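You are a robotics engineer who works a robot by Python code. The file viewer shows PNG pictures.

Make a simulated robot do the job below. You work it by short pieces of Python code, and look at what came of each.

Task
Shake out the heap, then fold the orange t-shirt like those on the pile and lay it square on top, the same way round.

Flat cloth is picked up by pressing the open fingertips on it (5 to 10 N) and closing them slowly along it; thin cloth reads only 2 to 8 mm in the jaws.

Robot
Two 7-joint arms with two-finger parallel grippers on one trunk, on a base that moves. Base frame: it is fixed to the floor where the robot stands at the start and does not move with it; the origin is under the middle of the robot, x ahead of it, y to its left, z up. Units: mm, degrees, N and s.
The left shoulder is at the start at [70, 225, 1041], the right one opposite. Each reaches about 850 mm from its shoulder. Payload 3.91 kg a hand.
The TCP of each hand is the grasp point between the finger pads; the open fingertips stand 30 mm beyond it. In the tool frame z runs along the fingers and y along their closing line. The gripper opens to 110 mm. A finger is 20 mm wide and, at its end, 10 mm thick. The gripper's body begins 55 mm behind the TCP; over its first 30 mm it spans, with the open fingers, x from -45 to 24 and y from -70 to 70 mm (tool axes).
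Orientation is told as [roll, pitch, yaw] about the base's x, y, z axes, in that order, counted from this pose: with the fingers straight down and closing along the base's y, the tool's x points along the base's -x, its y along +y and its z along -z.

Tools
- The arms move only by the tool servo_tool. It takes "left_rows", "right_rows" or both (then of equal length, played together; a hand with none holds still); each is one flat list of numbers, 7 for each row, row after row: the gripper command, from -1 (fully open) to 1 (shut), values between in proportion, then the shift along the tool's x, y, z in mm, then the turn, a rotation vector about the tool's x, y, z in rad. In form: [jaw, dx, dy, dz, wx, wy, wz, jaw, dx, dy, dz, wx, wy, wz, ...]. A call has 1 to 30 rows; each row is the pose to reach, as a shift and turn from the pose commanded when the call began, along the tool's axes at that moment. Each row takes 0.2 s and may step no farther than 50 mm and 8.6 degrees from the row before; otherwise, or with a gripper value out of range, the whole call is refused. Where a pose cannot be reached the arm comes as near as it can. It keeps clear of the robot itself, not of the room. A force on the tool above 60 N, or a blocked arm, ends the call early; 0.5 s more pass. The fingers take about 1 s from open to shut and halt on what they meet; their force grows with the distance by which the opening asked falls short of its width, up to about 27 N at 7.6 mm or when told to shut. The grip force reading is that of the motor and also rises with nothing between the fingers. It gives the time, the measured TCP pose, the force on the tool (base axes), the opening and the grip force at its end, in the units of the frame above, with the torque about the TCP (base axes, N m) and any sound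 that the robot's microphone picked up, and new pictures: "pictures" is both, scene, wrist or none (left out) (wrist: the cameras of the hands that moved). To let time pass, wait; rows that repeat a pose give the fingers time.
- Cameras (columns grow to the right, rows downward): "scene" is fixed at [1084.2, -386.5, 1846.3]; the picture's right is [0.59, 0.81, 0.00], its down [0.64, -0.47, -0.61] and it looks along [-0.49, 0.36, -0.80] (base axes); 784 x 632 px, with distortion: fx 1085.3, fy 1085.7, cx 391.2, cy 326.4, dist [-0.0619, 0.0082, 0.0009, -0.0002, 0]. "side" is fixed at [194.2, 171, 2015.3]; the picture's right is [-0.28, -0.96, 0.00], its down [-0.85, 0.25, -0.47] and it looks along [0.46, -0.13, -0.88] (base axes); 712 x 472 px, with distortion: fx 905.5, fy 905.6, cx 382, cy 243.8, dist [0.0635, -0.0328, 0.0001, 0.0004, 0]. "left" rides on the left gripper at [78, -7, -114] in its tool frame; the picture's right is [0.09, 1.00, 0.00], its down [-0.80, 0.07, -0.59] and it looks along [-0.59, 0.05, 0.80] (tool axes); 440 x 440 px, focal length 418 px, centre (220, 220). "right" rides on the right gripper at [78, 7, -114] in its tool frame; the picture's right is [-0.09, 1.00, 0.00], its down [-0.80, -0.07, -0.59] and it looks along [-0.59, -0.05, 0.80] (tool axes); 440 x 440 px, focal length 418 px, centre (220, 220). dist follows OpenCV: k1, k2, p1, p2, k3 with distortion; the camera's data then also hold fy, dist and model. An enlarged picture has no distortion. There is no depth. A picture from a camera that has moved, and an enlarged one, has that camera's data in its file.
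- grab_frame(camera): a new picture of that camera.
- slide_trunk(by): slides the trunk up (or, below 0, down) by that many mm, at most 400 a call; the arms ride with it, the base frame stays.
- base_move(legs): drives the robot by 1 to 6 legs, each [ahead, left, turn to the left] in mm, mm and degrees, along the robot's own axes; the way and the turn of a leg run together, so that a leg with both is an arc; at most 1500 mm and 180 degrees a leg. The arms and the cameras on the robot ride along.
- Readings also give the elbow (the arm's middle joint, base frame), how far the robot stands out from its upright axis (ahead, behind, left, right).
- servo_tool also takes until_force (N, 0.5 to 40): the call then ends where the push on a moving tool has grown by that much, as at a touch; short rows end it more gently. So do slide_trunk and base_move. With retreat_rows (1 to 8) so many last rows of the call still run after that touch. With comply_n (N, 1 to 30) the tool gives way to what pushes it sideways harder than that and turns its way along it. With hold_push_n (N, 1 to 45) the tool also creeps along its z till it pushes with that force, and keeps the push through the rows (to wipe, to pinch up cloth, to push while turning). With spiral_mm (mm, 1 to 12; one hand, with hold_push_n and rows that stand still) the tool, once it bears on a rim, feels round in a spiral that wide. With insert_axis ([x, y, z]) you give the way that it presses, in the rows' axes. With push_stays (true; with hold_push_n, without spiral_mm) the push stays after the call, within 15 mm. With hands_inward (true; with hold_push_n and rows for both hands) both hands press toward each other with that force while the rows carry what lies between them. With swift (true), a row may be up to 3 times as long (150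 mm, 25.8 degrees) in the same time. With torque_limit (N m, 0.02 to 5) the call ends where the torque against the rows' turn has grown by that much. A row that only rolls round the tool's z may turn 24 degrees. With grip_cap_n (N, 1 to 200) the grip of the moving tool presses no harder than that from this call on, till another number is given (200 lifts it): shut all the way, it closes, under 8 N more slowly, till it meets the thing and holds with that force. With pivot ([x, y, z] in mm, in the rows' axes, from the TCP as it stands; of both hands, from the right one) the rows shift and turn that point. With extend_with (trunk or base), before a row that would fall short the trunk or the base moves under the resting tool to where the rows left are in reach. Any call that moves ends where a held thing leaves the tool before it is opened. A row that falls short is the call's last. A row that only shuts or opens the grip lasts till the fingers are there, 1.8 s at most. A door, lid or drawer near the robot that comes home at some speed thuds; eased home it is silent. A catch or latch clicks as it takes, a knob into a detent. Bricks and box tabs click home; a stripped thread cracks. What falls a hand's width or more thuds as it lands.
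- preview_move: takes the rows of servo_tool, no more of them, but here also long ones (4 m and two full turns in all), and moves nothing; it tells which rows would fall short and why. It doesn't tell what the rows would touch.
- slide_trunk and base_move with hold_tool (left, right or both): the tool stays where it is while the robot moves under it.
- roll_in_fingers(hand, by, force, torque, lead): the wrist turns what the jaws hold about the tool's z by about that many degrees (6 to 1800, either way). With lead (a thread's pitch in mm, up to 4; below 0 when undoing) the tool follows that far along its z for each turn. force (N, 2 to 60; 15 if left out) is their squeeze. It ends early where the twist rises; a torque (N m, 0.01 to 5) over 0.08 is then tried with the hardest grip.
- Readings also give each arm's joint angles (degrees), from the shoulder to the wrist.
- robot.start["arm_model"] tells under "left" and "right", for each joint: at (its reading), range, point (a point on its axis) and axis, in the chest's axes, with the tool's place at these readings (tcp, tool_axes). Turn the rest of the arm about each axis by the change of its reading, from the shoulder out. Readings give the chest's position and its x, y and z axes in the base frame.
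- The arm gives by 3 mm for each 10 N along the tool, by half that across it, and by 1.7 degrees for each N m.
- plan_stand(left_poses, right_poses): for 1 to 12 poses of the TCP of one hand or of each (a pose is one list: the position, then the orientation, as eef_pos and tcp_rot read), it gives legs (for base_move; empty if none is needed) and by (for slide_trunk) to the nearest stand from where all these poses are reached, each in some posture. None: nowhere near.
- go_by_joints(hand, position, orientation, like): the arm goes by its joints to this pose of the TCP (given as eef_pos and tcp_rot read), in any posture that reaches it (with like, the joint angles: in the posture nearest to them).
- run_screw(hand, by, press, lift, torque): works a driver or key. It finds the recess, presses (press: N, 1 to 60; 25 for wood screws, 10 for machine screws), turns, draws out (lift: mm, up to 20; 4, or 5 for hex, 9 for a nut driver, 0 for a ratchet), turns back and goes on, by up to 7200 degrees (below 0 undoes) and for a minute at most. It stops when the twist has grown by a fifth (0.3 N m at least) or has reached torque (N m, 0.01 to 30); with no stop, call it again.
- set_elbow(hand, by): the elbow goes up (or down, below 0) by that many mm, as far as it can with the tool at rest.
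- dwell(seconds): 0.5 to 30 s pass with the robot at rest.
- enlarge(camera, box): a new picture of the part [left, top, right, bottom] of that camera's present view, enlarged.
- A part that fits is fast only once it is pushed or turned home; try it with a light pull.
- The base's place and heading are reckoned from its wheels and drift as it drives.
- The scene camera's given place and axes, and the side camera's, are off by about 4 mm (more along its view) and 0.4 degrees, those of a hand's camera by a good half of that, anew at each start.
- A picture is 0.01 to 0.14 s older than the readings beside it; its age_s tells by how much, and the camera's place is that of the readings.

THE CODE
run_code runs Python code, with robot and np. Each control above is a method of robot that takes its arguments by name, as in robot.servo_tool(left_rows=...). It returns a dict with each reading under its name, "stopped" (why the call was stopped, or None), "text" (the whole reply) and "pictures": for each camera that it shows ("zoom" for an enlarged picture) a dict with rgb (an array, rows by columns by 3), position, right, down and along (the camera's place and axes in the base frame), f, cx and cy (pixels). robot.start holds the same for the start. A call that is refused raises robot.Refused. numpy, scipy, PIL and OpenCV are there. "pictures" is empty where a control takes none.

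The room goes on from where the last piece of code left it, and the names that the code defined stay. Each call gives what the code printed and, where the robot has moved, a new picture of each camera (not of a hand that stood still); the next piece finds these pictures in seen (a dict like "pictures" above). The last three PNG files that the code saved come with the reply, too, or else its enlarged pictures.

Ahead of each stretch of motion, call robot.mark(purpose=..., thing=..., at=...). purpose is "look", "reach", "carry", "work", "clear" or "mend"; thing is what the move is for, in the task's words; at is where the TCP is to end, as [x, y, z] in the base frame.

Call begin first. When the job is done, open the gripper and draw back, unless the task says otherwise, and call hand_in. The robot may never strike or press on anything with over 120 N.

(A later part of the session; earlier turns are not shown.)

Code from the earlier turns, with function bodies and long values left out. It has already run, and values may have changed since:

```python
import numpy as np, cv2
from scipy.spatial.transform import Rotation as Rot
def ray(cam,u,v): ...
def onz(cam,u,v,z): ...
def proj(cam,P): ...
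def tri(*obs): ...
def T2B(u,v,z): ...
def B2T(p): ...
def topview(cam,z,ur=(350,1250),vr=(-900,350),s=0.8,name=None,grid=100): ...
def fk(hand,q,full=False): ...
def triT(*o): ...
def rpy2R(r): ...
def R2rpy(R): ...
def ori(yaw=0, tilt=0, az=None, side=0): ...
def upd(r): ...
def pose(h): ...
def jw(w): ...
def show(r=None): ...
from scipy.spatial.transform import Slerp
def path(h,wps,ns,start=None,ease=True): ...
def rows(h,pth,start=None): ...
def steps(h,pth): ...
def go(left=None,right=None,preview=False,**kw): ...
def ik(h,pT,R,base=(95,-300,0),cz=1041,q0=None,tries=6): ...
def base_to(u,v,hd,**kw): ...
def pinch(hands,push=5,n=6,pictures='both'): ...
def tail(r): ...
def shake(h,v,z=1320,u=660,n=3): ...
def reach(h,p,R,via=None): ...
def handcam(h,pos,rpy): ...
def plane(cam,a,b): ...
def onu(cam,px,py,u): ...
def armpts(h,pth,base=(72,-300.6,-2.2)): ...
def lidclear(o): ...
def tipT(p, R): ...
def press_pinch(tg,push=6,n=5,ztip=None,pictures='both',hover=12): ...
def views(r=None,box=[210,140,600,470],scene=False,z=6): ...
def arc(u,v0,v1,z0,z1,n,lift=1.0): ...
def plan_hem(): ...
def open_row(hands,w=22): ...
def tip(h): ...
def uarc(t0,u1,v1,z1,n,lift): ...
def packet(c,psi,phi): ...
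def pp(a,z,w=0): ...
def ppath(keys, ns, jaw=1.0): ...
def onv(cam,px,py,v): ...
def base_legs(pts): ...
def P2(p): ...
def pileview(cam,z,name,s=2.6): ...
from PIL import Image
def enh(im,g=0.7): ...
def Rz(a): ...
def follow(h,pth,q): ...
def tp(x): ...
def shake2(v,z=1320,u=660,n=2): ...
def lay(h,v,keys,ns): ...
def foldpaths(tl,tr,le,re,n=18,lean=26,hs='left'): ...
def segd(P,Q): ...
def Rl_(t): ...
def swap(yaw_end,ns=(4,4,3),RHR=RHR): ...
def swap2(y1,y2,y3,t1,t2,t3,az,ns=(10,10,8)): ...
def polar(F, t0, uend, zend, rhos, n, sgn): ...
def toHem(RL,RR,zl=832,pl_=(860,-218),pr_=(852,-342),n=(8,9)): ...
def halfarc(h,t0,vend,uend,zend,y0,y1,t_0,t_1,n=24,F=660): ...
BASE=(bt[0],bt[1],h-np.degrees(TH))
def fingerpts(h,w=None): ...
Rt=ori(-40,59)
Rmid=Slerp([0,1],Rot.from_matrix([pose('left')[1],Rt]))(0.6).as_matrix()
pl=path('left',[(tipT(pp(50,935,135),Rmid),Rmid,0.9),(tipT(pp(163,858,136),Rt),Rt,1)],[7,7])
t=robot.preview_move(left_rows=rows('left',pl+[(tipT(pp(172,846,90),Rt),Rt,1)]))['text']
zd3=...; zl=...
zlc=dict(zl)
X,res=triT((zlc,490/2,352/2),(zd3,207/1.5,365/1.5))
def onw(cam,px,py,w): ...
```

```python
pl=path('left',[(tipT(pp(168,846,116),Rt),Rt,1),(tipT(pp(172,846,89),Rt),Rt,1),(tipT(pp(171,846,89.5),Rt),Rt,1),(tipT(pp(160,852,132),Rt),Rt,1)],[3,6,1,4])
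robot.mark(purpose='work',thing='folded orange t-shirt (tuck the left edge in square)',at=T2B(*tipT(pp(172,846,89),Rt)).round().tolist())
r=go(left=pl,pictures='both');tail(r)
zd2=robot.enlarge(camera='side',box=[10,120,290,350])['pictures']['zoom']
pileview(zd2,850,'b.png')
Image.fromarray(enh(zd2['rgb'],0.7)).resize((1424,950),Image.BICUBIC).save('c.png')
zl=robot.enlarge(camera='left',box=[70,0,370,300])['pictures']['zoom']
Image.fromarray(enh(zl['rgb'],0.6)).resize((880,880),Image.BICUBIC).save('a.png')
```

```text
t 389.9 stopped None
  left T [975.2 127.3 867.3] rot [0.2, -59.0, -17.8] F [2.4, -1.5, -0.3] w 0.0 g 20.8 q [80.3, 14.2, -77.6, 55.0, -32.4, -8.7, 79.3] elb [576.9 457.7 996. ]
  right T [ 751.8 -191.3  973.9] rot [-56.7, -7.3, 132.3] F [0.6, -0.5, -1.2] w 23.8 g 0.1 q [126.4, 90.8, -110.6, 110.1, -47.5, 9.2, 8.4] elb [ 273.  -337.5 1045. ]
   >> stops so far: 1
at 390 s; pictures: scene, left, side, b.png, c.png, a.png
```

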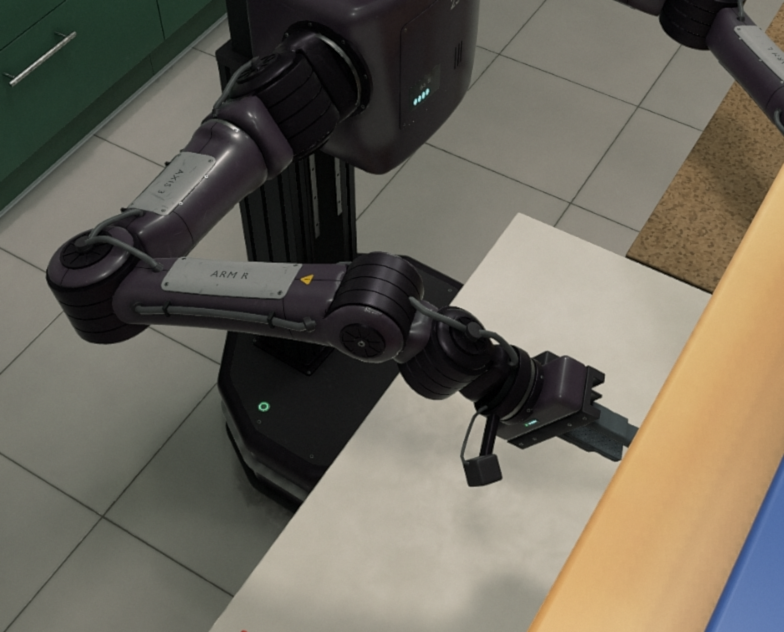

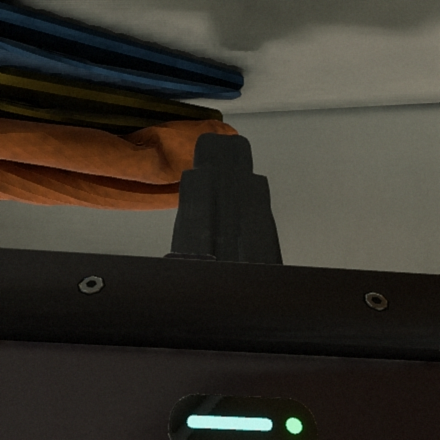

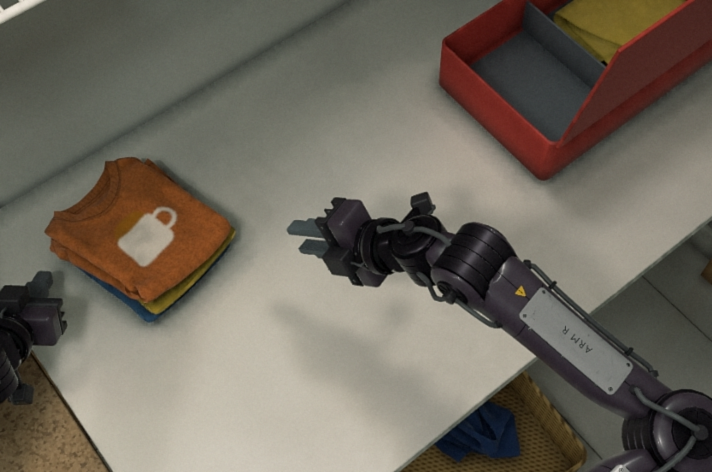

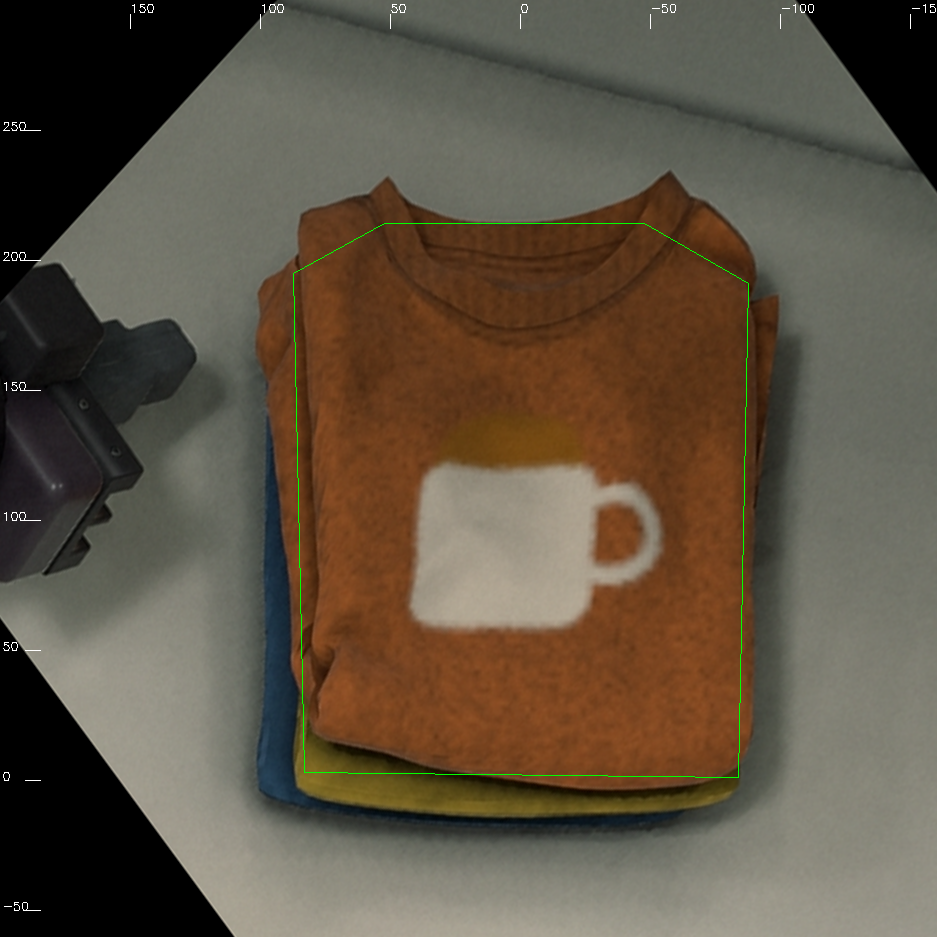

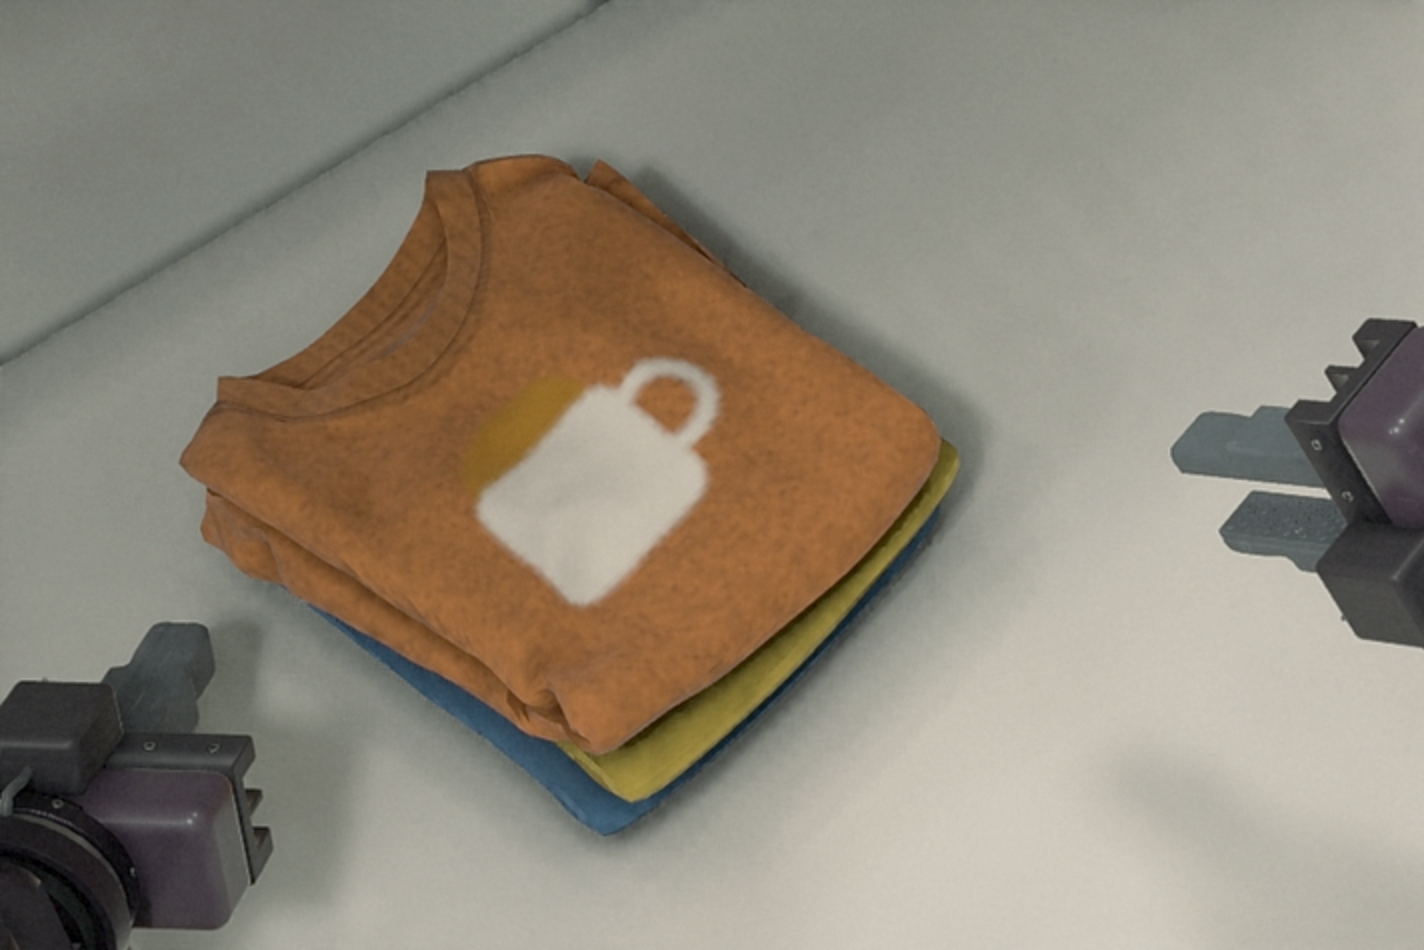

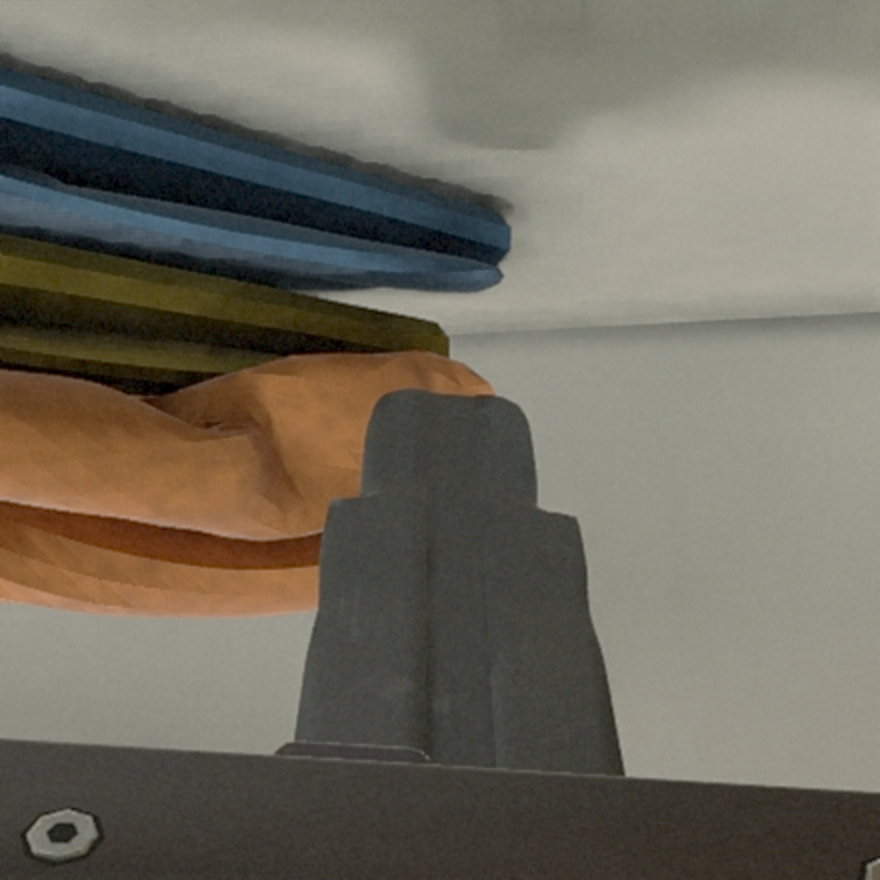

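```python
pl=path('left',[(tipT(pp(95,905,165),Rt),Rt,0.6),(tipT(pp(-60,985,175),Rt),Rt,-0.8)],[4,7])
p,R=pose('right');pr=path('right',[(B2T(p)+np.array([-15,5,35]),R,-0.8)],[11])
t=robot.preview_move(left_rows=rows('left',pl),right_rows=rows('right',pr))['text'];print(t)
if 'every row' in t:
    robot.mark(purpose='clear',thing='folded orange t-shirt (on the pile)',at=T2B(*pl[-1][0]).round().tolist())
    r=go(left=pl,right=pr,pictures='both');tail(r)
    zd2=robot.enlarge(camera='side',box=[10,120,290,350])['pictures']['zoom']
    pileview(zd2,858,'b.png')
    for nm,b,z in (('yellow near L',(632,800),836),('yellow near R',(958,455),836),('blue near L',(607,835),812)):
        print(nm,P2(B2T(onz(zd2,b[0]/2,b[1]/2,z))).round())
```

```text
every row is in reach
t 392.5 stopped None
  left T [ 752.8  111.5 1001.2] rot [0.2, -59.0, -17.6] F [2.0, -0.1, 0.5] w 99.1 g 0.0 q [88.8, 29.0, -67.3, 109.3, -62.7, -30.5, 119.5] elb [ 559.3  533.1 1045. ]
  right T [ 736.8 -186.5 1009. ] rot [-56.6, -7.3, 132.3] F [0.6, -0.9, -1.5] w 99.5 g 0.0 q [129.2, 91.0, -106.2, 111.6, -54.0, 10.3, 10.9] elb [ 272.1 -337.1 1047. ]
   >> stops so far: 1
yellow near L [  4.  82. 836.]
yellow near R [  3. -87. 836.]
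blue near L [ 13.  93. 812.]
at 392 s; pictures: scene, right, left, side, b.png
```

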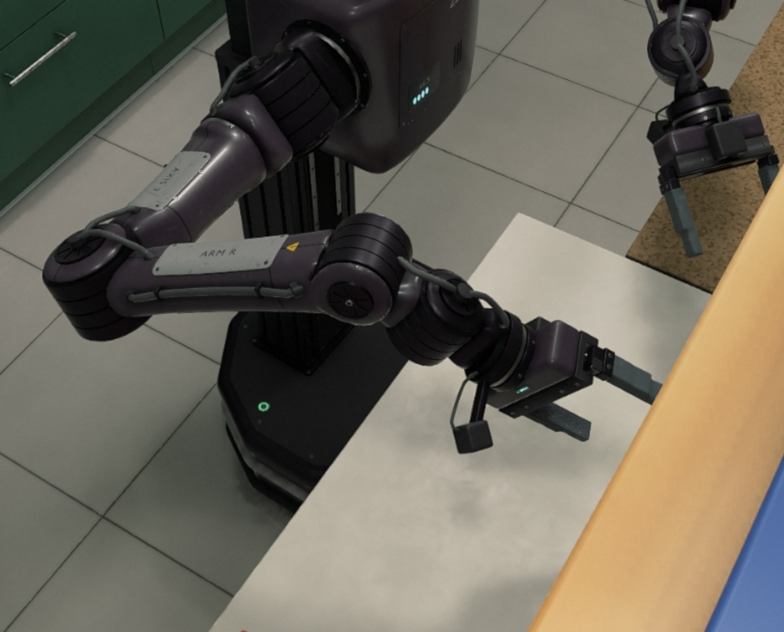

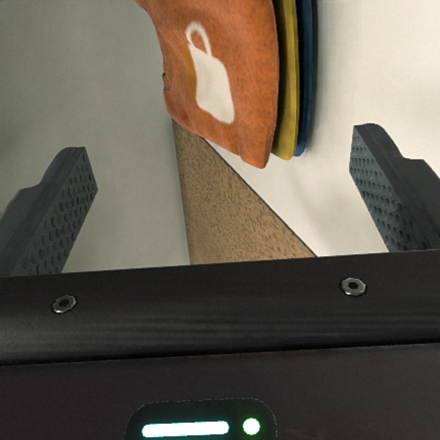

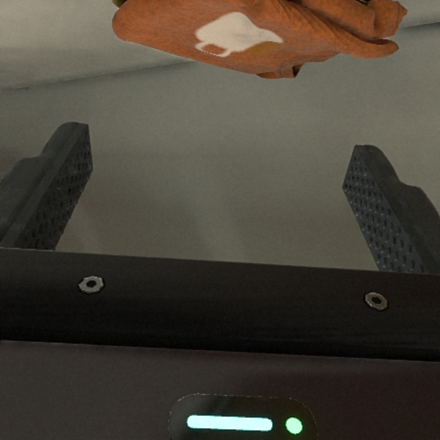

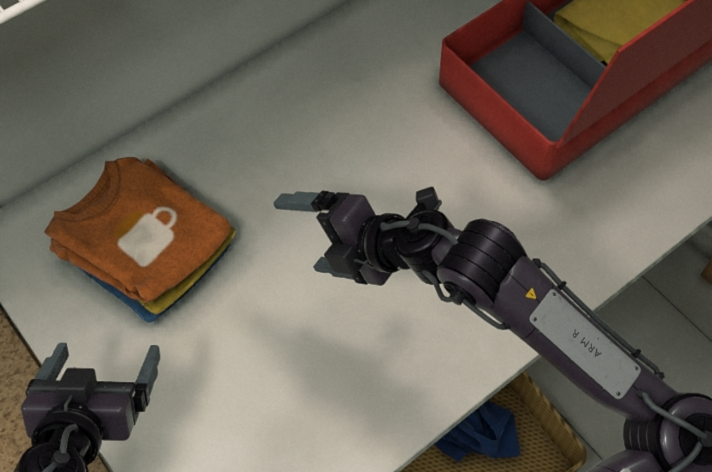

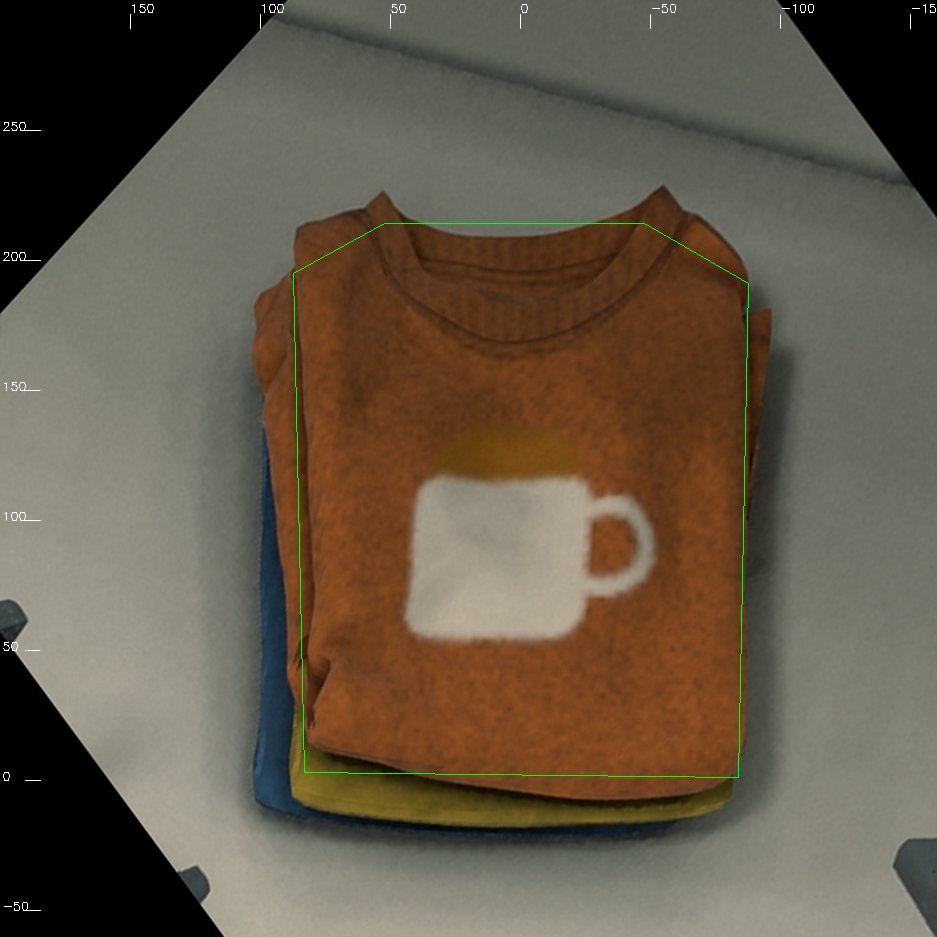

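Request:
hand_in()

```text
Handed in.
```

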